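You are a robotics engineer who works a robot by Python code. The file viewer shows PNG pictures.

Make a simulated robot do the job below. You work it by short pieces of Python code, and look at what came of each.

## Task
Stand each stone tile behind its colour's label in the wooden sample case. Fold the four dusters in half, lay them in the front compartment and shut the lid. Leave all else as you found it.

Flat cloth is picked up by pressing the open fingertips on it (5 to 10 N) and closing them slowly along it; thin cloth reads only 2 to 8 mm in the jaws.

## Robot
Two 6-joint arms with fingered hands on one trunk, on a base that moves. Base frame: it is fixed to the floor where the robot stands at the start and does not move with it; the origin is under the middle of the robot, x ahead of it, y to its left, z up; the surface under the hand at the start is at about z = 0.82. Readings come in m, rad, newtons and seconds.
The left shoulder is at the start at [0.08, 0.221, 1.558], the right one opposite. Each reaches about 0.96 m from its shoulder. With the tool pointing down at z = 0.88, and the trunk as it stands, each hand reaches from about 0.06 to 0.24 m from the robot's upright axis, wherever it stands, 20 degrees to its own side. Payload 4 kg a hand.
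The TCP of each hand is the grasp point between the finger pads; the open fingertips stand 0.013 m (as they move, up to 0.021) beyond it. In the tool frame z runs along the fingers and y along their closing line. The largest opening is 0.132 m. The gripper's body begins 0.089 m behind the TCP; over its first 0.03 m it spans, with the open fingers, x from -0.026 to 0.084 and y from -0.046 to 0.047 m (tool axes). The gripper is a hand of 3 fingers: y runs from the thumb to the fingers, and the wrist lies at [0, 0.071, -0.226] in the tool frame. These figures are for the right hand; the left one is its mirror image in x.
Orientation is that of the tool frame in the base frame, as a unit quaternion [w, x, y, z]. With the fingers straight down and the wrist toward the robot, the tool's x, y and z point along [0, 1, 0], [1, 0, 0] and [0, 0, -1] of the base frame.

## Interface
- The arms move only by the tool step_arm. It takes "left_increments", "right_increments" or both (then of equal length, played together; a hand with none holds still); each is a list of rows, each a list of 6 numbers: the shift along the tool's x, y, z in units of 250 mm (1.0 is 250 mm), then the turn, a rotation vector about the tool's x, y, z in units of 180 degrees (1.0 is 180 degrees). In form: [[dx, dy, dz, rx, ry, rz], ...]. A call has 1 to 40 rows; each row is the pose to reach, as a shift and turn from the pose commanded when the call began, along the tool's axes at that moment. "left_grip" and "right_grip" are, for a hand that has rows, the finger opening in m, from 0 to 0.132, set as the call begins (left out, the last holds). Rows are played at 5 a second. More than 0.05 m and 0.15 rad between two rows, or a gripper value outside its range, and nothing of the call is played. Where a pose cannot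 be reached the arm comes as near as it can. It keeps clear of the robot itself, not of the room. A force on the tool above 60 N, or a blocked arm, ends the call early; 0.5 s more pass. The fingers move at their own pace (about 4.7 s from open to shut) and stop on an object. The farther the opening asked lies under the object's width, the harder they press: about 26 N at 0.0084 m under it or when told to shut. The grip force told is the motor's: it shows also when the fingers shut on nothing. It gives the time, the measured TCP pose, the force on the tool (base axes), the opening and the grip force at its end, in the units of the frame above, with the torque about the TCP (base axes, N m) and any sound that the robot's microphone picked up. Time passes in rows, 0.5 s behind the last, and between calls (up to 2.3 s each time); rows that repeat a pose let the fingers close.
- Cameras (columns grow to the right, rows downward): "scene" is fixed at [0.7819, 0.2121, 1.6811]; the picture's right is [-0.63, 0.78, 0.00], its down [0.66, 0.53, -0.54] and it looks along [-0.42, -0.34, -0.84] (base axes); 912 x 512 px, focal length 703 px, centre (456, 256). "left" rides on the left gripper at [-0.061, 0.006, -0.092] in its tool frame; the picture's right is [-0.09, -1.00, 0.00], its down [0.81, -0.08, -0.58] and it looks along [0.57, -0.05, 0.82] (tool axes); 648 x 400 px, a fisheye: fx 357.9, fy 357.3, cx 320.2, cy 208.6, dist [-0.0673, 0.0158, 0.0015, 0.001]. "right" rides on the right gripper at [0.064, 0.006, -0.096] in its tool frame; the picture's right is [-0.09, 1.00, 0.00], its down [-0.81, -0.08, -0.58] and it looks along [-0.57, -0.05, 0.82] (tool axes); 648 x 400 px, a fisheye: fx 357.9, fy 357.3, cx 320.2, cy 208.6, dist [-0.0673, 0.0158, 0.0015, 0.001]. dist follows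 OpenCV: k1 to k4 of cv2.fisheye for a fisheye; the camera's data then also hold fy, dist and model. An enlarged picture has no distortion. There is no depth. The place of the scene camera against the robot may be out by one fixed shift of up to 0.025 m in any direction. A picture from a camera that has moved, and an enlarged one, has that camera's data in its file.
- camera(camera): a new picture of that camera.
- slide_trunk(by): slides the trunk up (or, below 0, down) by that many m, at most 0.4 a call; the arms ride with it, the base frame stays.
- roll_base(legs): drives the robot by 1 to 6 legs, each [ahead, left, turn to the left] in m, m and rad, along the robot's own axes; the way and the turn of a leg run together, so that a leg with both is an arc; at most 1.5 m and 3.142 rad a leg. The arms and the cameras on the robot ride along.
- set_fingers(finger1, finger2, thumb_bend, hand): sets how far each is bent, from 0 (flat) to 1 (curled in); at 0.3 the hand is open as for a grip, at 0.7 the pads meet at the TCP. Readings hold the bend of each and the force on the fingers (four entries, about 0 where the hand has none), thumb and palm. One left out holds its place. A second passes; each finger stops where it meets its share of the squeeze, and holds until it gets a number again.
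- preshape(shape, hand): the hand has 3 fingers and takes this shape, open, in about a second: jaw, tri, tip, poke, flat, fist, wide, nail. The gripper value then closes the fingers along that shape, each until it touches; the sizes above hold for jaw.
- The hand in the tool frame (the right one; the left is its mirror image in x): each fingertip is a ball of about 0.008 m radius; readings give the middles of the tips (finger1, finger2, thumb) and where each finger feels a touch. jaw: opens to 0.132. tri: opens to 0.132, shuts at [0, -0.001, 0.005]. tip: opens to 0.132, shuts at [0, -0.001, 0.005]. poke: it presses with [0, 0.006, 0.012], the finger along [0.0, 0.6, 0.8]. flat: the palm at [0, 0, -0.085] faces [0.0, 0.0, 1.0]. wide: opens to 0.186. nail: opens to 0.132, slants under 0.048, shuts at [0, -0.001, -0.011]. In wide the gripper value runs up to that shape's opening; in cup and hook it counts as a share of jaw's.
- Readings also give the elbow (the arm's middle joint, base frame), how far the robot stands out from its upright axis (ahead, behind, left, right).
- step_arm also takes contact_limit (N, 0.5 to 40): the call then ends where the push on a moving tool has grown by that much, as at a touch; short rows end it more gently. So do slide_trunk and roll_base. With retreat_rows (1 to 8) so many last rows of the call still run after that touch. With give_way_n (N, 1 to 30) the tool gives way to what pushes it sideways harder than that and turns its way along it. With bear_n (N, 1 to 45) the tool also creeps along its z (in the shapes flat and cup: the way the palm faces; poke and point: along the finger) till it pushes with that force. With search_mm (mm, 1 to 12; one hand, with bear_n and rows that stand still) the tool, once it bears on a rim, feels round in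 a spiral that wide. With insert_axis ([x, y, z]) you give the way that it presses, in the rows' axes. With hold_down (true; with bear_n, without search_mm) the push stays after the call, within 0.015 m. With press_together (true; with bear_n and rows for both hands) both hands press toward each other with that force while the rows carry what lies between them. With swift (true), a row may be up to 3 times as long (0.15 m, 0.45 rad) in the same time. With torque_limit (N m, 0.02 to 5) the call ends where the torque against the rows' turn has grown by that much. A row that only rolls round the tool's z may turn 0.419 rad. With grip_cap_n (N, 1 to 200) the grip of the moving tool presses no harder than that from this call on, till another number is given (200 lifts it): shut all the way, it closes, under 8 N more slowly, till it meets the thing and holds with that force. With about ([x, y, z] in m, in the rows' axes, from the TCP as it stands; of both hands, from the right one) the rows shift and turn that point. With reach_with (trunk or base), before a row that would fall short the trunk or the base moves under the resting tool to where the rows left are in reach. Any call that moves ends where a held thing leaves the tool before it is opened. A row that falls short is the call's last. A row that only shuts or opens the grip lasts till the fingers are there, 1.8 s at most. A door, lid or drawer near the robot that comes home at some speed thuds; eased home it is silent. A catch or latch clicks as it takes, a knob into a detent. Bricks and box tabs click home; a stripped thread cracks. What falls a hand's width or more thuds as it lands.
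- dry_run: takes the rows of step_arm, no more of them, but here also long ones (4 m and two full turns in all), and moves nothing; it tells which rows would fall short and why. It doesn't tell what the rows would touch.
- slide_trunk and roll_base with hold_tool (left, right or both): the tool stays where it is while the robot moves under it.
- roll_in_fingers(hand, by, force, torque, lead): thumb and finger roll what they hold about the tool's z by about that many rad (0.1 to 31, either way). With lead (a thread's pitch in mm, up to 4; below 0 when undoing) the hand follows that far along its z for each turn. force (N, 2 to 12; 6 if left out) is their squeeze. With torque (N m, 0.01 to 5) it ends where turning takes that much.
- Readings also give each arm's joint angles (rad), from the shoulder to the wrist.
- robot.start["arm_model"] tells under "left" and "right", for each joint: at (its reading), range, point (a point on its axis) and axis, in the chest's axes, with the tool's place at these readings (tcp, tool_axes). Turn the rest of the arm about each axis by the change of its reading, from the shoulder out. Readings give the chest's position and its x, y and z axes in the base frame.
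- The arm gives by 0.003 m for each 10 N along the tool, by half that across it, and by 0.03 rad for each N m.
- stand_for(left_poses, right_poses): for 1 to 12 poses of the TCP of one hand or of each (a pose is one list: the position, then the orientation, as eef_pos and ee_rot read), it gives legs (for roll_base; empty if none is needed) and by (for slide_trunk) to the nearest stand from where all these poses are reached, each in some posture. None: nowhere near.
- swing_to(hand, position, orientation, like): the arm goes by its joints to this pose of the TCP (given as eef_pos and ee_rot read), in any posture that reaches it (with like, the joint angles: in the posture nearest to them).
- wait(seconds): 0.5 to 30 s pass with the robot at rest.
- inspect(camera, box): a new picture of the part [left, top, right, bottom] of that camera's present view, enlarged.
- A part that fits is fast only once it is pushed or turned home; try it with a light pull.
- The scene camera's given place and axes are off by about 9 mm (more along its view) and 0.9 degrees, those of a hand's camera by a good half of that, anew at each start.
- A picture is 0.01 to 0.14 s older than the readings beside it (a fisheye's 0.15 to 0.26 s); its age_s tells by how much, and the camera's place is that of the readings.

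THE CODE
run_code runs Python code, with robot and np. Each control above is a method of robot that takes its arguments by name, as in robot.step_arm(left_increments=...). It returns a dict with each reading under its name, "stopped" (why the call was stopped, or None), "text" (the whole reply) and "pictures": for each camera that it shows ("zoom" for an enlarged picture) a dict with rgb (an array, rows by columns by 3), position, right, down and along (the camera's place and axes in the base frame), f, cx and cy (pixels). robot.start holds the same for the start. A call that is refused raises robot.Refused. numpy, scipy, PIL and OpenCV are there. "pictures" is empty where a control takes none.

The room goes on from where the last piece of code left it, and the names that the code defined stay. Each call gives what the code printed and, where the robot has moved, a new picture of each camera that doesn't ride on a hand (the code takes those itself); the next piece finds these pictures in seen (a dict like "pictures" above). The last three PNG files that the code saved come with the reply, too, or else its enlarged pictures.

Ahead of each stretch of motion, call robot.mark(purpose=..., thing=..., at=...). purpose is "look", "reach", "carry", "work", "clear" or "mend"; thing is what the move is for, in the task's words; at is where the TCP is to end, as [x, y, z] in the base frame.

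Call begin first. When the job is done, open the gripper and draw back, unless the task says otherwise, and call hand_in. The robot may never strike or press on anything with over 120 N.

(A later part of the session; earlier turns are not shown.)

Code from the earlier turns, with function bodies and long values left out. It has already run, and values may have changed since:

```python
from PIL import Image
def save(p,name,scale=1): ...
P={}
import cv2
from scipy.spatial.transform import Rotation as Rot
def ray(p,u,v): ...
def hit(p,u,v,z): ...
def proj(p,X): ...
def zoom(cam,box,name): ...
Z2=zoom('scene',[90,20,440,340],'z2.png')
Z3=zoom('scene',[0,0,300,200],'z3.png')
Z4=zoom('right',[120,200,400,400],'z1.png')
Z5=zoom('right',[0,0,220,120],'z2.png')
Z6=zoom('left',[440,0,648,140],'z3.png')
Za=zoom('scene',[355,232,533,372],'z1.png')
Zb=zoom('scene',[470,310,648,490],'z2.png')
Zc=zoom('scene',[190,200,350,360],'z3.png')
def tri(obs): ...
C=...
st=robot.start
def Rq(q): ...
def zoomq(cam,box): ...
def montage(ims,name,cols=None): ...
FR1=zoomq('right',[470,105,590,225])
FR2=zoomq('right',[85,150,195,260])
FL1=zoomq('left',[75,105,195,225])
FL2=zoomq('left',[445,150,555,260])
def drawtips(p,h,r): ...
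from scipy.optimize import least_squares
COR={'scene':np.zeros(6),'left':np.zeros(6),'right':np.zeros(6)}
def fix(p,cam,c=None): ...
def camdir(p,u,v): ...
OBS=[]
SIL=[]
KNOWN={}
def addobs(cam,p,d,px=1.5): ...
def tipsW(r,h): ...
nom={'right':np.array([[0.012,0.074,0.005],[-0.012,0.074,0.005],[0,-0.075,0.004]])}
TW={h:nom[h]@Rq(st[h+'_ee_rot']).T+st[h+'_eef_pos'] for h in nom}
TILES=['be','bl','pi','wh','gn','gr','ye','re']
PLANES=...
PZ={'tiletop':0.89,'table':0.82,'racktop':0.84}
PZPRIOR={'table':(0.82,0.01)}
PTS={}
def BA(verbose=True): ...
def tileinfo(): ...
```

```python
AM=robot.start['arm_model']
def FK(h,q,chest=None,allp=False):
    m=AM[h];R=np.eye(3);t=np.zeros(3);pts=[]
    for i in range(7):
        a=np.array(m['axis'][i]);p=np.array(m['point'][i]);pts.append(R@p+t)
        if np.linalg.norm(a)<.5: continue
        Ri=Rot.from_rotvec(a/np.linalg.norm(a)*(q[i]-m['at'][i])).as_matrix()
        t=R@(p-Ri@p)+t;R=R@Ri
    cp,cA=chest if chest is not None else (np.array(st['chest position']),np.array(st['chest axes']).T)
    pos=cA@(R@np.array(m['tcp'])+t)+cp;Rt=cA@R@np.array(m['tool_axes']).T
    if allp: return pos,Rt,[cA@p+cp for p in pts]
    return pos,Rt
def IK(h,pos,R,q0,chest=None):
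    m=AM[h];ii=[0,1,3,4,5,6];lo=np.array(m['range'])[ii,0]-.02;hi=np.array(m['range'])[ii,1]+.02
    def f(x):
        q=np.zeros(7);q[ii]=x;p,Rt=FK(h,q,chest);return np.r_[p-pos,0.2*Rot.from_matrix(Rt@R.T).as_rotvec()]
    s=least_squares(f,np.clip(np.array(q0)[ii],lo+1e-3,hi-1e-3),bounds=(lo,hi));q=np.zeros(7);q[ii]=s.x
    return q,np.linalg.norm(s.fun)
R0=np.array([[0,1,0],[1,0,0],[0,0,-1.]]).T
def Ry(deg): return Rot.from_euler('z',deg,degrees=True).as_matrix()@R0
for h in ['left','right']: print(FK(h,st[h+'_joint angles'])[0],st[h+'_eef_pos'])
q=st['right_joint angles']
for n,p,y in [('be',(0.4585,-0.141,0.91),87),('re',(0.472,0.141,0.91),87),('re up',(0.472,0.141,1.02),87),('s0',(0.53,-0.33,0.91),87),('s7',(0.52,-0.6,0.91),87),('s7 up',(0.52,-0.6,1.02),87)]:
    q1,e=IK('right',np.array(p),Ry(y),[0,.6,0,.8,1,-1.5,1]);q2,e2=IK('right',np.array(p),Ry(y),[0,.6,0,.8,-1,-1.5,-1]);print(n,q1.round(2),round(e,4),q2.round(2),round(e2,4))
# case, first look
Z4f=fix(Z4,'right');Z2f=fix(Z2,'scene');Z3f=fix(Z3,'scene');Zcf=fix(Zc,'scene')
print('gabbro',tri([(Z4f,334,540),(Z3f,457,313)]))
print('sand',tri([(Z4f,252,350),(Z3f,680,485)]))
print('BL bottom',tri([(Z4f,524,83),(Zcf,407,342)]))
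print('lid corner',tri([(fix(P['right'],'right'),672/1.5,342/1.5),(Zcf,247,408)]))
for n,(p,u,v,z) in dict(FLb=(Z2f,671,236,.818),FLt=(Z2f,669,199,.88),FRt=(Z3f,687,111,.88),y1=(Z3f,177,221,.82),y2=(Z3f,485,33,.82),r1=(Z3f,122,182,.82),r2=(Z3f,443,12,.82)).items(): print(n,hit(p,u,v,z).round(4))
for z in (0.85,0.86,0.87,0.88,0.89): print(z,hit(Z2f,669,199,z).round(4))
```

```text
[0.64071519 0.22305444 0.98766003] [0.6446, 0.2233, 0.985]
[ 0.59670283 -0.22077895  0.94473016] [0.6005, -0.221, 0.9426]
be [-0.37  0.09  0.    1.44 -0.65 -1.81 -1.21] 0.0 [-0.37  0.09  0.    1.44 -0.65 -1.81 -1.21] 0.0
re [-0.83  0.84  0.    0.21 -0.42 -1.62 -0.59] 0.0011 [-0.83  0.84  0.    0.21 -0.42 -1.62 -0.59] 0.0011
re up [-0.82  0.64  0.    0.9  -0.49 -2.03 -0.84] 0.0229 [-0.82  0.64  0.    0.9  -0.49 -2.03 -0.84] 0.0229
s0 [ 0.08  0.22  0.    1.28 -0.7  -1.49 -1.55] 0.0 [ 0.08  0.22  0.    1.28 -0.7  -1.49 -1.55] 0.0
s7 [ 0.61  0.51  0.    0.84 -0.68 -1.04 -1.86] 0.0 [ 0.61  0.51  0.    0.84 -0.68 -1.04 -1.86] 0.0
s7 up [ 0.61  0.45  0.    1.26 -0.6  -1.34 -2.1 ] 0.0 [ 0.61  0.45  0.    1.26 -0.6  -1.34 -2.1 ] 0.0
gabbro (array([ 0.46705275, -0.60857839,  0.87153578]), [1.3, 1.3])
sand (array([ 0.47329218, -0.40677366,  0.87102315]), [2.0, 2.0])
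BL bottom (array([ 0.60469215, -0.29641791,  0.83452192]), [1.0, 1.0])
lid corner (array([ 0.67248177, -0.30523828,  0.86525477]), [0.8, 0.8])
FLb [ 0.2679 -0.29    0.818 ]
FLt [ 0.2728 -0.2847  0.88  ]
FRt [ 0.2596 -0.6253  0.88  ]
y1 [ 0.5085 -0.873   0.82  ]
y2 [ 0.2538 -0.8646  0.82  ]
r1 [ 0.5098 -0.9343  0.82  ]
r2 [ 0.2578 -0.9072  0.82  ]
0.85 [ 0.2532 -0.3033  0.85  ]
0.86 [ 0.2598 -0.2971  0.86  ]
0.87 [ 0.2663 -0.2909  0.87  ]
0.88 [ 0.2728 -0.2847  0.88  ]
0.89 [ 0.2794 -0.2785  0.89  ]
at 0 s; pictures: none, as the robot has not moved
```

```python
def Rt(yaw,tilt=0,roll=0):
    # tilt: fingers lean forward (+x) about base y ; roll about base x
    return Rot.from_euler('x',roll,degrees=True).as_matrix()@Rot.from_euler('y',-tilt,degrees=True).as_matrix()@Ry(yaw)
ch0=(np.array(st['chest position']),np.array(st['chest axes']).T)
for tilt in (0,8,15):
  for dz in (0.02,0,-0.03):
    ch=(ch0[0]+[0,0,dz],ch0[1]);out=[]
    for n,p in [('be',(0.4585,-0.141,0.98)),('gr',(0.468,0.06,0.96)),('re',(0.472,0.141,0.907)),('re up',(0.472,0.141,0.95)),('s7',(0.535,-0.61,0.905)),('s7 up',(0.535,-0.61,1.0))]:
        q1,e=IK('right',np.array(p)+[-0.004,0,0.002],Rt(87,tilt),[0,.6,0,.8,-.6,-1.5,-1],ch);out.append((n,round(q1[3],2),round(q1[5],2),round(e,3)))
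    print(tilt,dz,[(a,float(b),float(c),float(d)) for a,b,c,d in out])
print()
for p,y in [((0.40,0.45,1.10),-90),((0.35,0.5,1.10),-60),((0.35,0.5,1.10),-30),((0.3,0.55,1.05),-30),((0.45,0.45,1.08),-60),((0.45,0.45,1.08),-90),((0.45,0.45,1.08),-120)]:
    q1,e=IK('left',np.array(p),Ry(y),[0.5,.6,0,.8,.6,-1.5,1]);print(p,y,q1.round(2),round(e,4),[x.round(2) for x in FK('left',q1,allp=True)[2][3:6:2]])
```

```text
0 0.02 [('be', 1.62, -1.93, 0.0), ('gr', 1.09, -1.98, 0.0), ('re', 0.21, -1.57, 0.008), ('re up', 0.6, -1.83, 0.0), ('s7', 0.53, -0.91, 0.0), ('s7 up', 1.06, -1.22, 0.0)]
0 0 [('be', 1.67, -1.98, 0.0), ('gr', 1.16, -2.03, 0.003), ('re', 0.21, -1.62, 0.0), ('re up', 0.73, -1.92, 0.0), ('s7', 0.7, -1.0, 0.0), ('s7 up', 1.13, -1.27, 0.0)]
0 -0.03 [('be', 1.76, -2.03, 0.003), ('gr', 1.27, -2.03, 0.021), ('re', 0.65, -1.86, 0.0), ('re up', 0.88, -2.02, 0.0), ('s7', 0.87, -1.09, 0.0), ('s7 up', 1.22, -1.34, 0.0)]
8 0.02 [('be', 1.7, -1.85, 0.0), ('gr', 1.19, -1.95, 0.0), ('re', 0.4, -1.63, 0.0), ('re up', 0.78, -1.85, 0.0), ('s7', 0.77, -0.86, 0.0), ('s7 up', 1.19, -1.14, 0.0)]
8 0 [('be', 1.76, -1.9, 0.0), ('gr', 1.26, -2.0, 0.0), ('re', 0.63, -1.76, 0.0), ('re up', 0.89, -1.92, 0.0), ('s7', 0.88, -0.93, 0.0), ('s7 up', 1.25, -1.19, 0.0)]
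8 -0.03 [('be', 1.83, -1.96, 0.0), ('gr', 1.37, -2.03, 0.01), ('re', 0.82, -1.88, 0.0), ('re up', 1.01, -2.01, 0.0), ('s7', 1.03, -1.02, 0.0), ('s7 up', 1.34, -1.27, 0.0)]
15 0.02 [('be', 1.76, -1.78, 0.0), ('gr', 1.26, -1.91, 0.0), ('re', 0.6, -1.67, 0.0), ('re up', 0.88, -1.84, 0.0), ('s7', 0.88, -0.78, 0.0), ('s7 up', 1.28, -1.06, 0.0)]
15 0 [('be', 1.81, -1.82, 0.0), ('gr', 1.33, -1.96, 0.0), ('re', 0.75, -1.76, 0.0), ('re up', 0.97, -1.9, 0.0), ('s7', 0.99, -0.85, 0.0), ('s7 up', 1.34, -1.11, 0.0)]
15 -0.03 [('be', 1.89, -1.88, 0.0), ('gr', 1.42, -2.03, 0.001), ('re', 0.91, -1.86, 0.0), ('re up', 1.09, -1.98, 0.0), ('s7', 1.12, -0.94, 0.0), ('s7 up', 1.42, -1.19, 0.0)]

(0.4, 0.45, 1.1) -90 [ 1.06 -0.4   0.    2.25  0.46 -0.91  3.02] 0.1793 [array([0.03, 0.12, 1.2 ]), array([0.19, 0.42, 1.26])]
(0.35, 0.5, 1.1) -60 [ 0.62  0.06  0.    2.04 -0.75 -1.91 -1.99] 0.0 [array([0.13, 0.26, 1.19]), array([0.39, 0.44, 1.33])]
(0.35, 0.5, 1.1) -30 [ 0.65  0.06  0.    1.99 -0.77 -2.03 -1.6 ] 0.0372 [array([0.13, 0.26, 1.19]), array([0.38, 0.45, 1.31])]
(0.3, 0.55, 1.05) -30 [ 0.81  0.1   0.    1.84 -0.76 -2.   -1.64] 0.0 [array([0.13, 0.27, 1.19]), array([0.36, 0.51, 1.28])]
(0.45, 0.45, 1.08) -60 [ 0.39  0.2   0.    1.8  -0.77 -1.98 -1.76] 0.0 [array([0.18, 0.26, 1.2 ]), array([0.49, 0.39, 1.31])]
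(0.45, 0.45, 1.08) -90 [ 0.95 -0.29  0.    2.08  0.49 -0.82  3.02] 0.1943 [array([0.04, 0.16, 1.19]), array([0.24, 0.44, 1.23])]
(0.45, 0.45, 1.08) -120 [ 0.73 -0.06  0.    2.06  0.18 -1.23  3.02] 0.1077 [array([0.09, 0.23, 1.18]), array([0.33, 0.45, 1.29])]
at 0 s; pictures: none, as the robot has not moved
```

```python
A1=zoomq('left',[0,200,330,400]);A2=zoomq('left',[330,200,648,400]);A3=zoomq('right',[230,300,520,400]);A4=zoomq('right',[0,280,200,400])
montage([A1,A2],'z1.png');montage([A3,A4],'z2.png')
for a in (A1,A2,A3,A4): print(a['f'],a['cx'],a['cy'])
Lf=fix(P['left'],'left');Sf=fix(P['scene'],'scene')
print('box corner',tri([(Lf,930/1.5,412/1.5),(Sf,1150/1.5,618/1.5)]))
```

```text
375.8 636.1 140.2
297.0 11.0 11.0
621.9 183.2 18.5
485.4 821.5 26.1
box corner (array([0.3792239 , 0.29724776, 0.95811978]), [1.3, 1.3])
at 0 s; pictures: z1.png, z2.png
```

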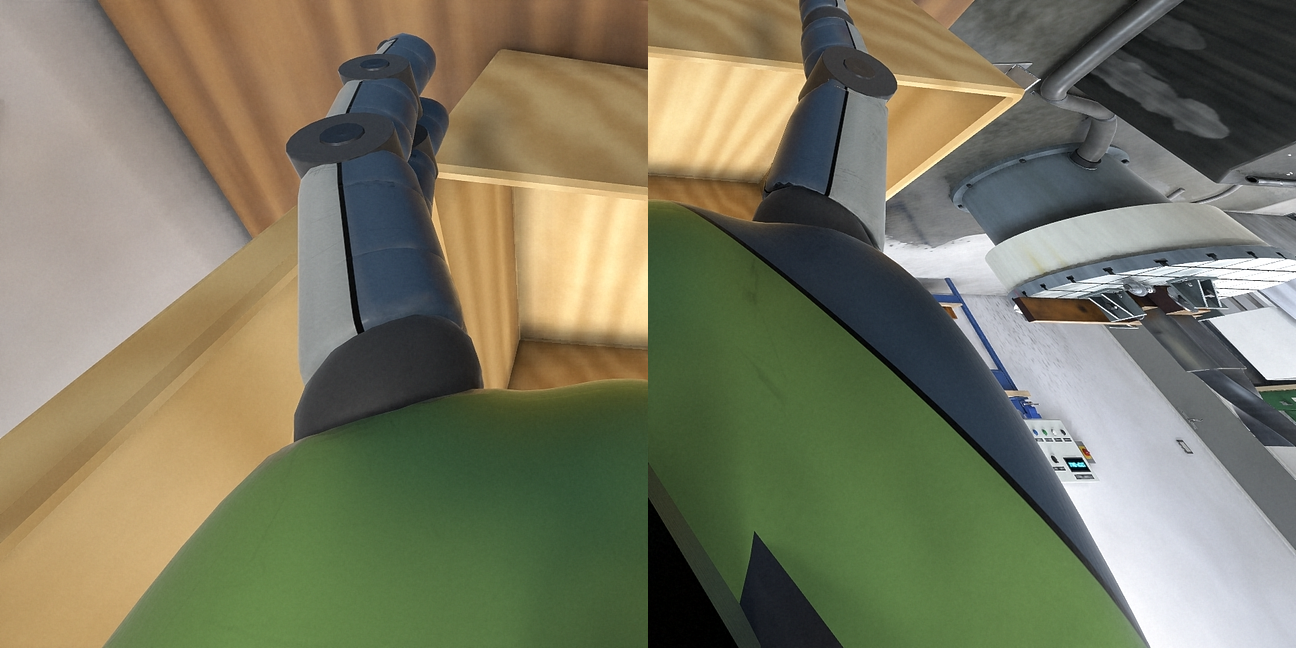

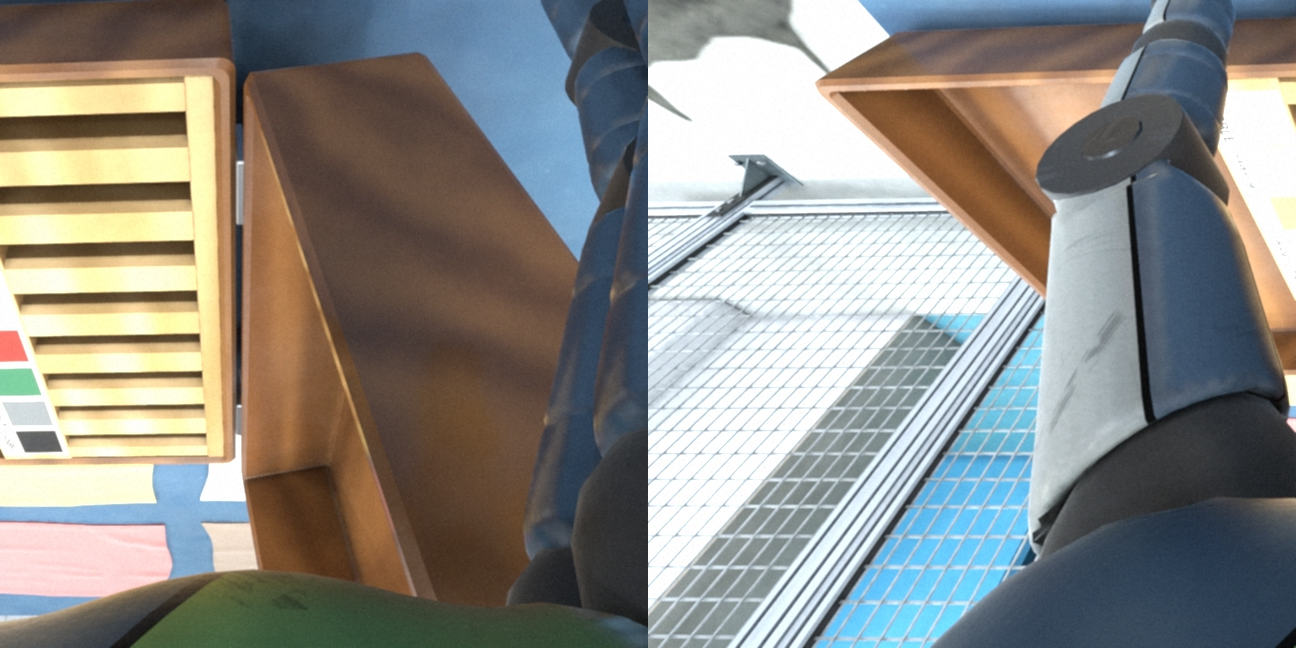

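```python
from scipy.spatial.transform import Slerp
from scipy.ndimage import gaussian_filter1d
LAST=dict(st)
CMD={h:(np.array(st[h+'_eef_pos']),Rq(st[h+'_ee_rot'])) for h in ('left','right')}
def meas(h,r=None):
    r=r or LAST; return np.array(r[h+'_eef_pos']),Rq(r[h+'_ee_rot'])
def path(start,wps,v=0.04,w=0.12,n=None,rnd=0.35,ramp=2.5):
    """poses through waypoints [(pos,R or None)], corners rounded, eased ends"""
    Ps=[np.array(start[0],float)];Rs=[start[1]]
    for p,R in wps: Ps.append(np.array(p,float));Rs.append(Rs[-1] if R is None else R)
    c=[max(np.linalg.norm(Ps[i+1]-Ps[i])/v,Rot.from_matrix(Rs[i+1]@Rs[i].T).magnitude()/w,1e-4) for i in range(len(Ps)-1)]
    s=np.r_[0,np.cumsum(c)];L=s[-1];N=600;u=np.linspace(0,L,N)
    X=np.stack([np.interp(u,s,np.array(Ps)[:,k]) for k in range(3)],1)
    Q=Slerp(s,Rot.from_matrix(np.array(Rs)))(np.clip(u,0,s[-1])).as_quat()
    for i in range(1,N):
        if Q[i]@Q[i-1]<0: Q[i]*=-1
    if len(wps)>1 and rnd>0:
        sg=min(rnd/L*N,N/8);pad=int(4*sg)+1
        def sm(A):
            B=np.vstack([2*A[0]-A[pad:0:-1],A,2*A[-1]-A[-2:-pad-2:-1]]);return gaussian_filter1d(B,sg,axis=0)[pad:-pad]
        X=sm(X);Q=sm(Q)
    if n is None: n=int(np.ceil(L+min(ramp,L)))
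    n=max(n,1);t=(np.arange(n)+.5);vel=np.minimum(1,np.minimum(t,n-t)/ramp);f=np.cumsum(vel)/vel.sum()
    out=[]
    for a in f:
        x=np.array([np.interp(a*L,u,X[:,k]) for k in range(3)]);q=np.array([np.interp(a*L,u,Q[:,k]) for k in range(4)])
        out.append((x,Rot.from_quat(q).as_matrix()))
    out[-1]=(Ps[-1],Rs[-1]);return out
def rows(h,poses):
    p0,R0_=CMD[h]
    return [list(map(float,np.r_[R0_.T@(p-p0)/0.25,Rot.from_matrix(R0_.T@R).as_rotvec()/np.pi])) for p,R in poses]
def show(r,hs):
    for h in hs:
        p,R=meas(h,r)
        print(h,'t',r['time'],'pos',p,'dpos',((p-CMD[h][0])*1000).round(1),'drot',np.degrees(Rot.from_matrix(R@CMD[h][1].T).as_rotvec()).round(1),'F',r[h+'_force'],'M',r[h+'_moment'],'w',r[h+'_grip_width'],'gf',r[h+'_grip_force'],'q',r[h+'_joint angles'])
    if r['stopped']: print('STOPPED',r['stopped'])
    ex=[l for l in r['text'].split('\n') if not any(l.startswith(k) for k in ('left_','right_','time','trunk travel','robot x','stands out','chest ','at '))]
    if ex: print('TEXT',ex)
def play(left=None,right=None,quiet=False,**kw):
    global LAST
    D={h:list(p) for h,p in (('left',left),('right',right)) if p is not None}
    n=max(len(p) for p in D.values())
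    for h in D: D[h]+= [D[h][-1]]*(n-len(D[h]))
    r=robot.step_arm(**{h+'_increments':rows(h,p) for h,p in D.items()},**kw);LAST=r
    for h in D: CMD[h]=meas(h,r) if (r['stopped'] or 'bear_n' in kw or 'give_way_n' in kw) else D[h][-1]
    if not quiet or r['stopped']: show(r,D)
    return r
def dry(left=None,right=None):
    D={h:list(p) for h,p in (('left',left),('right',right)) if p is not None}
    n=max(len(p) for p in D.values())
    for h in D: D[h]+= [D[h][-1]]*(n-len(D[h]))
    r=robot.dry_run(**{h+'_increments':rows(h,p) for h,p in D.items()});print(r['text']);return r
def tc(t): return np.mean([PTS[t+s] for s in ('++','+-','-+','--')],0)
RK=Rt(87.2,8)
pre=tc('be')*[1,1,0]+[0,0,0.975]
pr=path(CMD['right'],[((0.565,-0.19,0.975),Rt(25,2)),(pre,RK)])
pl=path(CMD['left'],[((0.61,0.235,1.03),Rt(-15,3)),((0.36,0.48,1.10),Rt(-65,5))],n=len(pr))
print(len(pr),len(pl));dry(pl,pr)
```

```text
16 16
left hand would fall short: row 2, 3, 4, 5, 6, 7, 8, 9, 10, 11, 12, 13, 14, 15, 16 (row 2: joint 5 at its end (1 is at the shoulder); short by 0.013 m and 0.052 rad; another posture of the arm reaches the last pose; with reach_with the robot looks for a place from which the rows are in reach)
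right hand would fall short: row 2, 3, 4, 5, 6, 7, 8, 9, 10, 11, 12, 13, 14, 15, 16 (row 2: joint 5 at its end (1 is at the shoulder); short by 0.011 m and 0.07 rad; another posture of the arm reaches the last pose; with reach_with the robot looks for a place from which the rows are in reach)
left fingertips at the last pose, as now bent (base frame): [[0.377, 0.408, 1.099], [0.398, 0.418, 1.1], [0.325, 0.548, 1.095]]
right fingertips at the last pose, as now bent (base frame): [[0.449, -0.067, 0.97], [0.473, -0.068, 0.973], [0.453, -0.216, 0.972]]
at 0 s; pictures: scene
```

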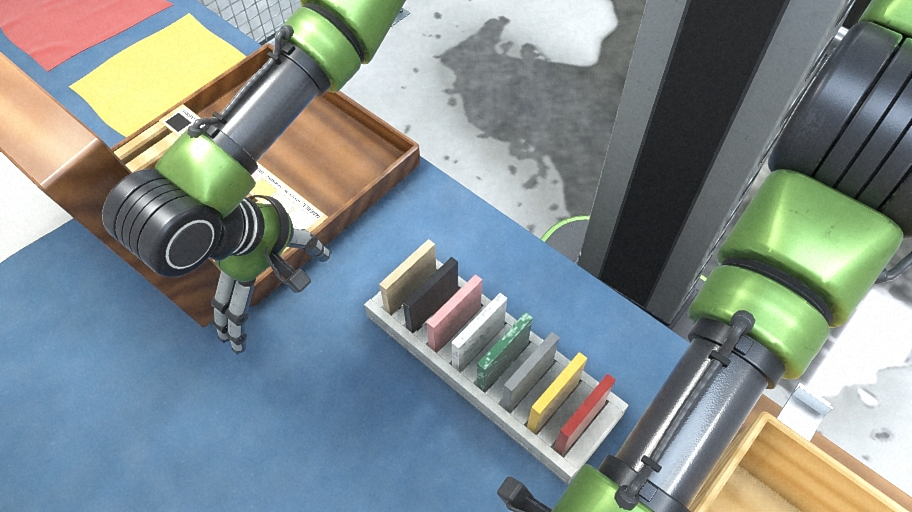

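```python
def chest(r=None):
    r=r or LAST; return (np.array(r['chest position']),np.array(r['chest axes']).T)
def chk(h,poses,ch=None,q0=None,pr=True):
    ch=ch or chest();q=np.array(LAST[h+'_joint angles']) if q0 is None else np.array(q0);Q=[];E=[]
    off=FK(h,LAST[h+'_joint angles'],chest())[0]-meas(h)[0]
    for p,R in poses:
        q,e=IK(h,p+off,R,q,ch);Q.append(q);E.append(e)
    Q=np.array(Q)
    if pr: print(h,'min',Q.min(0).round(2),'max',Q.max(0).round(2),'err',round(max(E),4),'at',int(np.argmax(E)),'step',np.abs(np.diff(Q,axis=0)).max().round(2) if len(Q)>1 else 0,'end',Q[-1].round(2))
    return Q,np.array(E)
pr=path(CMD['right'],[((0.59,-0.21,0.965),Rt(12,13)),((0.54,-0.18,0.98),Rt(50,18)),(pre,RK)])
pl=path(CMD['left'],[((0.63,0.225,1.02),Rt(-10,13)),((0.56,0.28,1.07),Rt(-35,24)),((0.36,0.48,1.10),Rt(-75,12))],n=len(pr))
for h,p in (('right',pr),('left',pl)):
    Q,E=chk(h,p);print(Q[:,5].round(2))
    print([round(float(min((nom[h]@R.T+x)[:,2])),3) for x,R in p])
dry(pl,pr);
```

```text
right min [-0.41 -0.01  0.    0.68 -0.71 -2.03 -1.24] max [-0.    0.66  0.    1.74 -0.01 -1.88 -0.01] err 0.0129 at 2 step 0.25 end [-0.41 -0.01  0.    1.74 -0.71 -1.88 -1.24]
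[-2.03 -2.03 -2.03 -2.03 -2.03 -2.03 -2.03 -2.03 -2.   -1.97 -1.96 -1.95
 -1.94 -1.92 -1.9  -1.89 -1.88]
[0.939, 0.94, 0.942, 0.945, 0.947, 0.949, 0.952, 0.955, 0.958, 0.961, 0.963, 0.965, 0.967, 0.968, 0.97, 0.969, 0.969]
left min [-0.01 -0.1   0.    0.49 -0.6  -2.03 -2.06] max [ 0.66  0.84  0.    2.22 -0.01 -1.66 -0.02] err 0.0337 at 4 step 0.4 end [ 0.66 -0.1   0.    2.22 -0.52 -1.66 -2.06]
[-2.01 -2.03 -2.03 -2.03 -2.03 -2.03 -2.03 -2.03 -2.03 -2.03 -2.01 -1.95
 -1.88 -1.8  -1.72 -1.67 -1.66]
[0.983, 0.987, 0.994, 1.001, 1.01, 1.02, 1.03, 1.04, 1.047, 1.054, 1.061, 1.067, 1.074, 1.08, 1.087, 1.091, 1.092]
left hand would fall short: row 2, 3, 4, 5, 6, 7, 8, 9, 10, 11, 12, 13, 14, 15, 16, 17 (row 2: joint 5 at its end (1 is at the shoulder); short by 0.009 m and 0.07 rad; another posture of the arm reaches the last pose; with reach_with the robot looks for a place from which the rows are in reach)
right hand would fall short: row 2, 3, 4, 5, 6, 7, 8, 9, 10, 11, 12, 13, 14, 15, 16, 17 (row 2: joint 5 at its end (1 is at the shoulder); short by 0.008 m and 0.07 rad; another posture of the arm reaches the last pose; with reach_with the robot looks for a place from which the rows are in reach)
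left fingertips at the last pose, as now bent (base frame): [[0.364, 0.405, 1.098], [0.387, 0.412, 1.103], [0.338, 0.552, 1.094]]
right fingertips at the last pose, as now bent (base frame): [[0.449, -0.067, 0.97], [0.473, -0.068, 0.973], [0.453, -0.216, 0.972]]
at 0 s; pictures: scene
```

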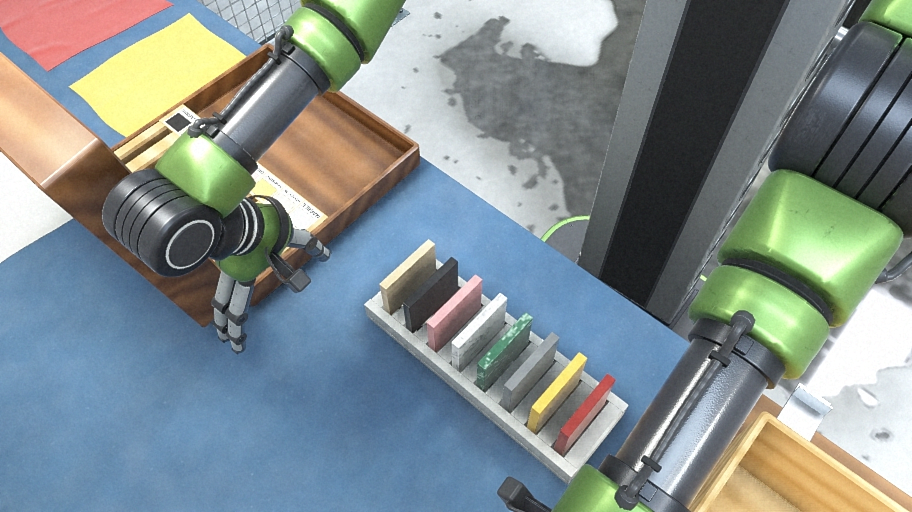

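```python
def jpath(h,wps,n=None,v=0.04,w=0.12,ramp=2.5,qs=None):
    ch=chest();q0=np.array(LAST[h+'_joint angles']);p0,Rr=FK(h,q0,ch);off=CMD[h][0]-p0;dR=CMD[h][1]@Rr.T
    Qs=[q0]
    for i,(p,R) in enumerate(wps):
        q,e=IK(h,np.array(p)-off,dR.T@R,Qs[-1] if qs is None else qs[i],ch)
        if e>1e-3: print('IK err',i,e)
        Qs.append(q)
    dense=[]
    for a,b in zip(Qs[:-1],Qs[1:]):
        for t in np.linspace(0,1,13)[1:]:
            p,R=FK(h,a+(b-a)*t,ch);dense.append((p+off,dR@R))
    dense[-1]=(np.array(wps[-1][0],float),wps[-1][1])
    return path(CMD[h],dense,n=n,v=v,w=w,ramp=ramp)
pr=jpath('right',[(pre,RK)])
pl=jpath('left',[((0.66,0.225,1.035),Rt(-10,17)),((0.36,0.48,1.10),Rt(-75,12))])
n=max(len(pr),len(pl));pr=jpath('right',[(pre,RK)],n=n);pl=jpath('left',[((0.66,0.225,1.035),Rt(-10,17)),((0.36,0.48,1.10),Rt(-75,12))],n=n)
for h,p in (('right',pr),('left',pl)):
    Q,E=chk(h,p);print(Q[:,5].round(2))
    for x,R in p[::2]: print(x.round(3),(nom[h]@R.T+x).round(3)[[1,2]].tolist())
dry(pl,pr);
```

```text
IK err 0 0.017907917483717888
IK err 0 0.017907917483717888
right min [-0.41 -0.01  0.    0.65 -0.71 -2.02 -1.24] max [-0.01  0.67  0.    1.74 -0.01 -1.88 -0.02] err 0.0 at 17 step 0.08 end [-0.41 -0.01  0.    1.74 -0.71 -1.88 -1.24]
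[-2.02 -2.02 -2.01 -2.   -1.99 -1.99 -1.98 -1.97 -1.96 -1.95 -1.94 -1.93
 -1.92 -1.91 -1.9  -1.89 -1.89 -1.88]
[ 0.6   -0.219  0.942] [[0.674, -0.23, 0.937], [0.525, -0.22, 0.937]]
[ 0.597 -0.204  0.935] [[0.672, -0.203, 0.933], [0.523, -0.217, 0.927]]
[ 0.589 -0.186  0.929] [[0.662, -0.171, 0.932], [0.519, -0.212, 0.917]]
[ 0.576 -0.169  0.927] [[0.645, -0.14, 0.932], [0.513, -0.209, 0.913]]
[ 0.558 -0.156  0.929] [[0.62, -0.114, 0.936], [0.505, -0.206, 0.914]]
[ 0.537 -0.145  0.934] [[0.59, -0.092, 0.941], [0.495, -0.206, 0.92]]
[ 0.512 -0.139  0.944] [[0.553, -0.076, 0.949], [0.483, -0.207, 0.932]]
[ 0.485 -0.138  0.958] [[0.513, -0.068, 0.96], [0.469, -0.211, 0.949]]
[ 0.461 -0.141  0.973] [[0.479, -0.068, 0.971], [0.457, -0.215, 0.968]]
left min [-0.01 -0.1   0.    0.38 -0.52 -2.02 -2.06] max [ 0.66  0.89  0.    2.22 -0.01 -1.66 -0.01] err 0.0 at 6 step 0.23 end [ 0.66 -0.1   0.    2.22 -0.52 -1.66 -2.06]
[-1.95 -1.97 -1.99 -2.01 -2.02 -1.99 -1.96 -1.92 -1.89 -1.85 -1.82 -1.79
 -1.76 -1.73 -1.71 -1.68 -1.66 -1.66]
[0.648 0.223 0.985] [[0.722, 0.235, 0.982], [0.573, 0.224, 0.98]]
[0.668 0.225 0.995] [[0.743, 0.23, 1.003], [0.596, 0.232, 0.978]]
[0.667 0.235 1.023] [[0.739, 0.231, 1.044], [0.6, 0.25, 0.993]]
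[0.647 0.29  1.029] [[0.714, 0.273, 1.057], [0.587, 0.318, 0.993]]
[0.606 0.345 1.038] [[0.667, 0.313, 1.069], [0.556, 0.387, 1.001]]
[0.551 0.393 1.051] [[0.603, 0.347, 1.079], [0.51, 0.446, 1.017]]
[0.488 0.431 1.065] [[0.533, 0.374, 1.086], [0.456, 0.494, 1.039]]
[0.422 0.46  1.082] [[0.459, 0.396, 1.093], [0.397, 0.529, 1.065]]
[0.367 0.478 1.098] [[0.399, 0.41, 1.1], [0.348, 0.55, 1.089]]
every row is in reach
left fingertips at the last pose, as now bent (base frame): [[0.364, 0.405, 1.098], [0.387, 0.412, 1.103], [0.338, 0.552, 1.094]]
right fingertips at the last pose, as now bent (base frame): [[0.449, -0.067, 0.97], [0.473, -0.068, 0.973], [0.453, -0.216, 0.972]]
at 0 s; pictures: scene
```

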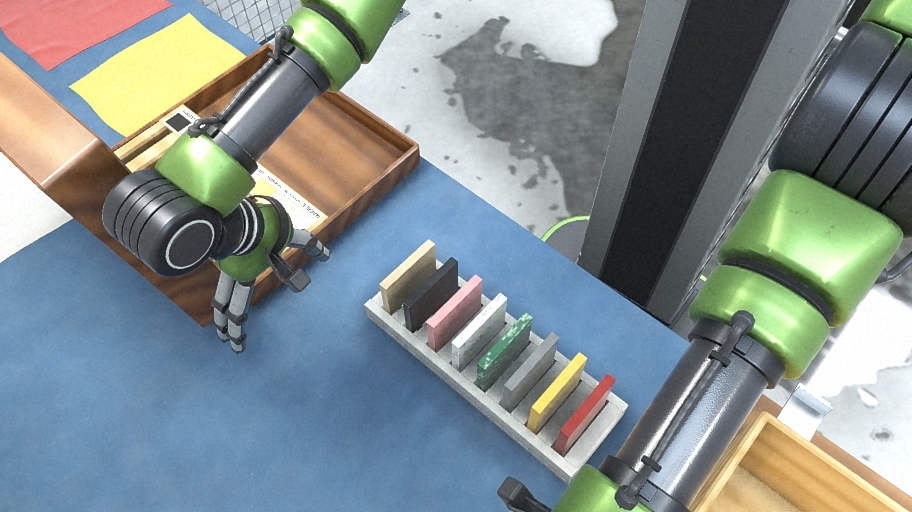

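```python
print('box back corner',hit(Lf,222/1.5,345/1.5,0.958).round(3))
A1f=fix(A1,'left')
for uv in [(0,435),(295,208),(0,545),(295,270)]:
    o,d=ray(A1f,*uv); print(uv,(o+d*(0.285-o[1])/d[1]).round(3))
wr=[((0.56,-0.18,0.958),Rt(38,18)),(pre,RK)]
wl=[((0.63,0.225,1.03),Rt(-12,26)),((0.36,0.48,1.10),Rt(-75,12))]
n=18;pr=jpath('right',wr,n=n);pl=jpath('left',wl,n=n)
for h,p in (('right',pr),('left',pl)):
    Q,E=chk(h,p);print(Q[:,5].round(2))
    for x,R in p[::2]: print(x.round(3),(nom[h]@R.T+x).round(3)[[1,2]].tolist())
dry(pl,pr);
```

```text
box back corner [0.732 0.275 0.958]
(0, 435) [0.798 0.285 1.059]
(295, 208) [0.783 0.285 0.98 ]
(0, 545) [0.774 0.285 1.078]
(295, 270) [0.763 0.285 1.009]
IK err 0 0.0026229396159217827
right min [-0.41 -0.01  0.    0.66 -0.71 -2.02 -1.24] max [-0.    0.67  0.    1.74 -0.01 -1.88 -0.01] err 0.0 at 17 step 0.11 end [-0.41 -0.01  0.    1.74 -0.71 -1.88 -1.24]
[-2.02 -2.02 -2.01 -2.   -1.99 -1.99 -1.98 -1.97 -1.96 -1.95 -1.94 -1.93
 -1.92 -1.91 -1.9  -1.89 -1.89 -1.88]
[ 0.601 -0.22   0.942] [[0.675, -0.23, 0.937], [0.526, -0.221, 0.937]]
[ 0.599 -0.209  0.936] [[0.674, -0.209, 0.938], [0.526, -0.221, 0.926]]
[ 0.591 -0.196  0.937] [[0.664, -0.182, 0.945], [0.522, -0.222, 0.921]]
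[ 0.574 -0.185  0.947] [[0.643, -0.158, 0.96], [0.513, -0.224, 0.926]]
[ 0.553 -0.174  0.958] [[0.614, -0.133, 0.973], [0.501, -0.224, 0.937]]
[ 0.531 -0.159  0.96 ] [[0.584, -0.107, 0.972], [0.49, -0.22, 0.942]]
[ 0.507 -0.149  0.963] [[0.549, -0.086, 0.971], [0.479, -0.217, 0.949]]
[ 0.482 -0.143  0.968] [[0.51, -0.073, 0.971], [0.467, -0.215, 0.959]]
[ 0.461 -0.141  0.974] [[0.479, -0.068, 0.972], [0.457, -0.216, 0.969]]
left min [-0.02 -0.1   0.    0.38 -0.52 -2.02 -2.06] max [ 0.66  0.89  0.    2.22 -0.01 -1.66 -0.01] err 0.0 at 12 step 0.25 end [ 0.66 -0.1   0.    2.22 -0.52 -1.66 -2.06]
[-1.95 -1.97 -1.99 -2.   -2.02 -2.02 -1.99 -1.95 -1.91 -1.88 -1.84 -1.81
 -1.77 -1.74 -1.71 -1.68 -1.66 -1.66]
[0.647 0.223 0.984] [[0.722, 0.235, 0.98], [0.572, 0.224, 0.979]]
[0.66  0.224 0.984] [[0.734, 0.229, 0.993], [0.587, 0.23, 0.967]]
[0.645 0.225 1.012] [[0.716, 0.223, 1.035], [0.578, 0.238, 0.98]]
[0.621 0.262 1.035] [[0.687, 0.249, 1.067], [0.561, 0.286, 0.996]]
[0.59  0.318 1.047] [[0.651, 0.289, 1.081], [0.54, 0.356, 1.007]]
[0.543 0.37  1.06 ] [[0.596, 0.327, 1.09], [0.502, 0.422, 1.024]]
[0.485 0.416 1.072] [[0.53, 0.36, 1.095], [0.452, 0.478, 1.044]]
[0.421 0.453 1.086] [[0.458, 0.389, 1.098], [0.396, 0.522, 1.068]]
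[0.367 0.477 1.098] [[0.399, 0.409, 1.101], [0.348, 0.549, 1.089]]
every row is in reach
left fingertips at the last pose, as now bent (base frame): [[0.364, 0.405, 1.098], [0.387, 0.412, 1.103], [0.338, 0.552, 1.094]]
right fingertips at the last pose, as now bent (base frame): [[0.449, -0.067, 0.97], [0.473, -0.068, 0.973], [0.453, -0.216, 0.972]]
at 0 s; pictures: scene
```

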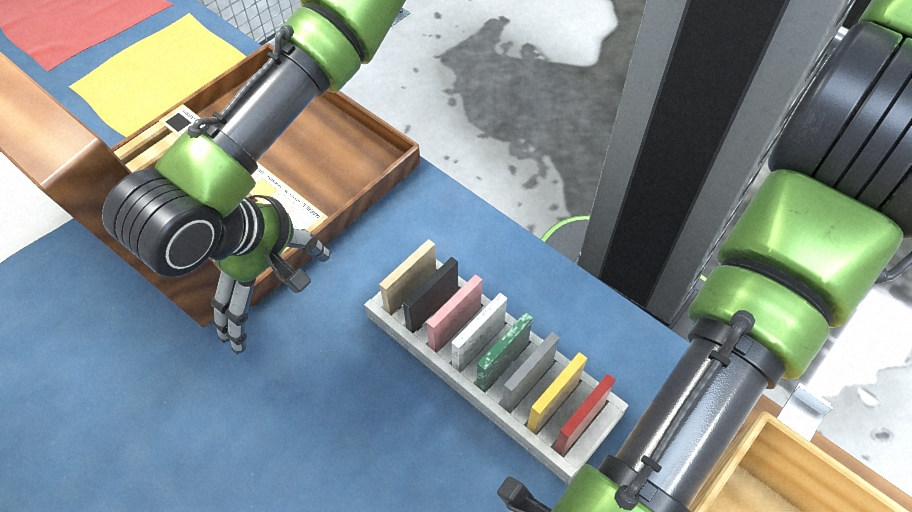

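```python
robot.mark(purpose='reach',thing='beige stone tile',at=[float(x) for x in pre])
r=play(pl,pr,right_grip=0.024)
print(r['right_fingertips'],r['right_bend'],r['chest position'],r['robot x, y, heading'])
def cam(c):
    r=robot.camera(camera=c);return r['pictures'][c]
robot.wait(seconds=0.5) if False else None
H1=cam('right');save(H1,'h1.png',1.5)
B1=zoomq('right',[170,40,470,340]);save(B1,'h2.png',1.4)
```

```text
left t 4.8 pos [0.3567 0.4798 1.1019] dpos [-3.3 -0.2  1.9] drot [-0.3  0.  -0. ] F [1.0, -1.5, -0.2] M [0.12, 0.06, 0.09] w 0.132 gf 0.1 q [0.66, -0.103, 0.0, 2.222, -0.515, -1.66, -2.065]
right t 4.8 pos [ 0.4567 -0.1414  0.976 ] dpos [-1.8 -0.2  1. ] drot [ 0.2 -0.1 -0.2] F [-0.3, 1.9, -2.3] M [-0.33, -0.15, 0.03] w 0.0235 gf 0.0 q [-0.407, -0.012, 0.0, 1.744, -0.707, -1.88, -1.23]
TEXT ["left joints allow a turn about the tool's z of: [0.873, -0.524]", "right joints allow a turn about the tool's z of: [0.175, -1.745]"]
[[0.0115, 0.0192, 0.0058], [-0.0116, 0.0187, 0.0049], [-0.001, -0.0212, 0.0035]] [0.63, 0.63, 0.63] [0.0024, 0.001, 1.5582] [-0.0007, 0.0005, -0.002]
at 5 s; pictures: scene, h1.png, h2.png
```

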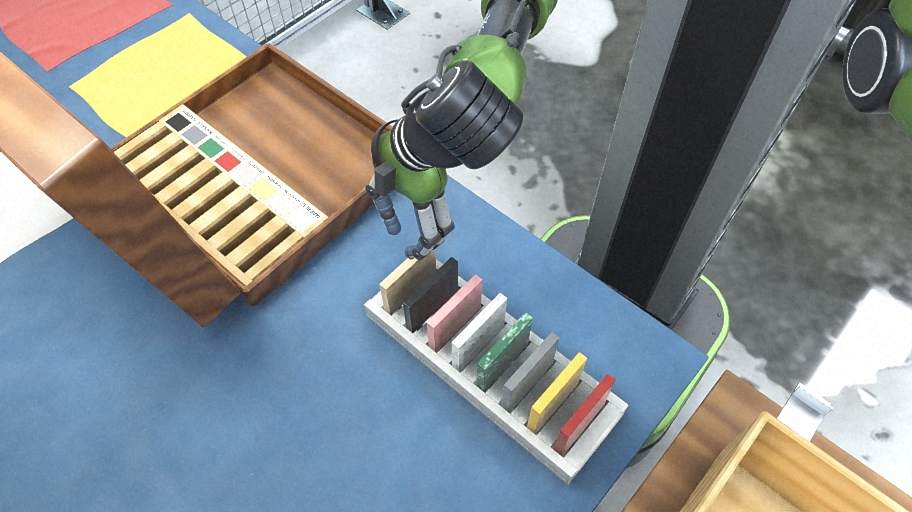

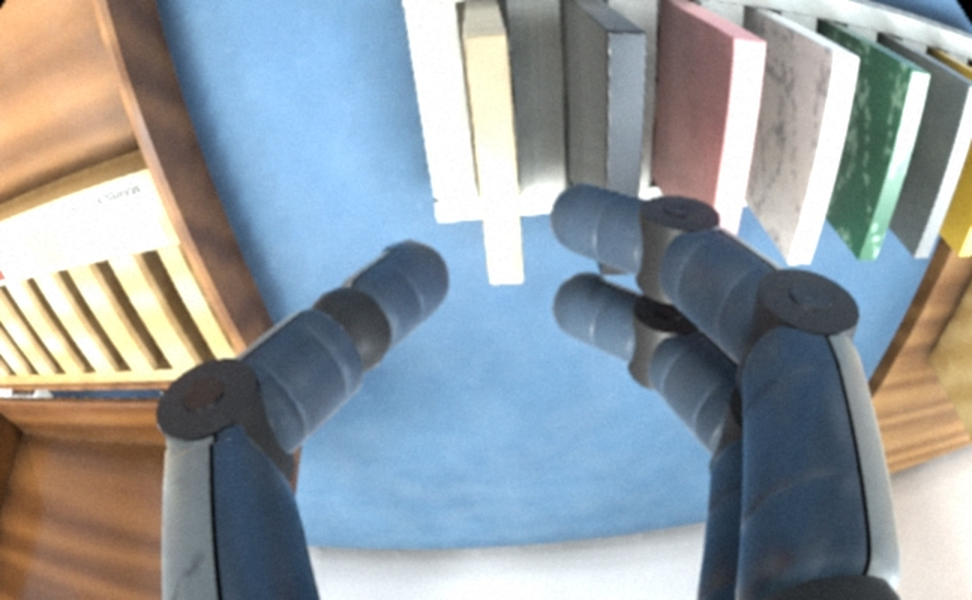

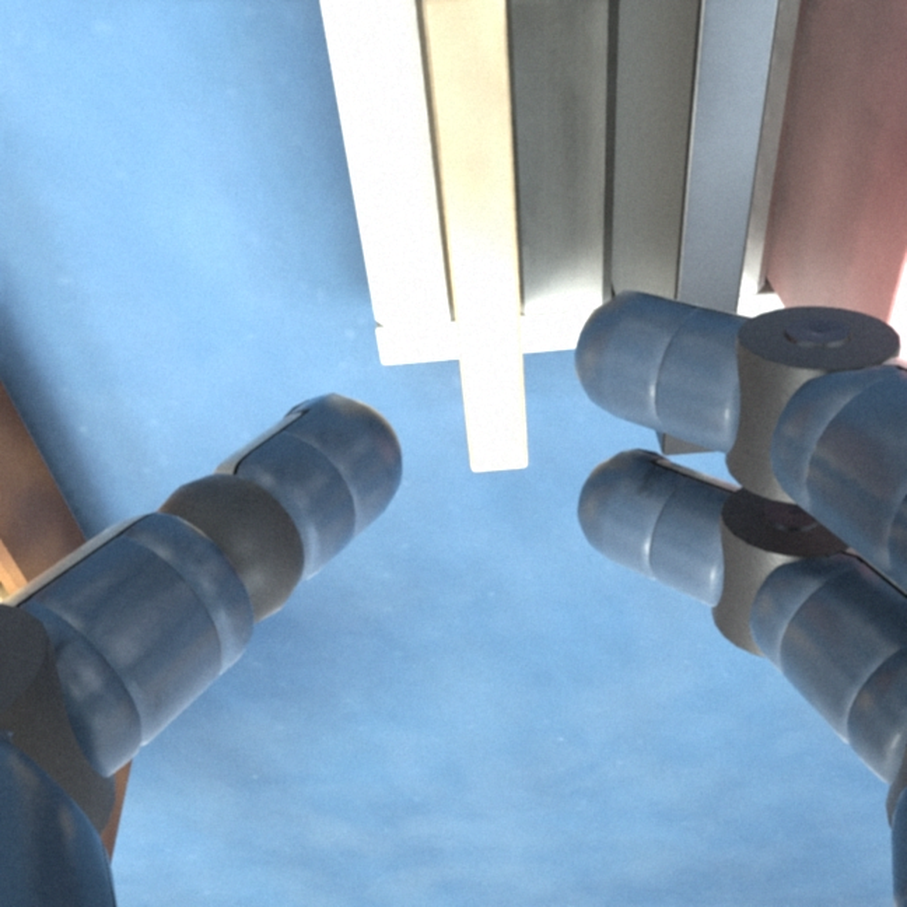

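```python
r1=robot.camera(camera='right');H1=r1['pictures']['right'];print([k for k in r1.keys()])
Sa=zoomq('scene',[330,170,490,290]);save(Sa,'z1.png')
Sb=zoomq('scene',[100,95,340,310]);save(Sb,'z2.png',1.5)
B2=zoomq('right',[0,90,190,290]);save(B2,'z3.png',1.4)
p,R=meas('right')
def totool(X,pose=None):
    p,R=pose or meas('right');return (np.array(X)-p)@R
def hitplane(pic,u,v,P0,n):
    o,d=ray(pic,u,v);return o+d*((np.array(P0)-o)@n)/(d@n)
B1f=fix(B1,'right');H1f=fix(H1,'right')
for x in (0.020,0.022,0.024):
    print(x,'DIP',totool(hitplane(B1f,815/1.4,333/1.4,p+R@[x,0,0],R[:,0])).round(4),'edge',totool(hitplane(B1f,740/1.4,333/1.4,p+R@[x,0,0],R[:,0])).round(4),'PIP',totool(hitplane(H1f,805/1.5,298/1.5,p+R@[x,0,0],R[:,0])).round(4))
print('thumb DIP',totool(hitplane(B1f,235/1.4,535/1.4,p+R@[0.003,0,0],R[:,0])).round(4),'IP',totool(hitplane(H1f,203/1.5,393/1.5,p+R@[0.012,0,0],R[:,0])).round(4))
print(proj(B1f,[PTS['be++'],PTS['be+-'],PTS['bl+-']])*1.4)
```

```text
['stopped', 'text', 'taken', 'pictures']
0.02 DIP [ 0.02    0.0345 -0.0109] edge [ 0.02    0.0272 -0.0095] PIP [ 0.02    0.0459 -0.0419]
0.022 DIP [ 0.022   0.0329 -0.0152] edge [ 0.022   0.0259 -0.0139] PIP [ 0.022   0.0437 -0.0446]
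0.024 DIP [ 0.024   0.0313 -0.0194] edge [ 0.024   0.0246 -0.0182] PIP [ 0.024   0.0416 -0.0474]
thumb DIP [ 0.003  -0.0298 -0.0164] IP [ 0.012  -0.0478 -0.0458]
[[522.61851423 452.5438096 ]
 [469.10819398 454.85143651]
 [662.80401374 440.96872945]]
at 5 s; pictures: z1.png, z2.png, z3.png
```

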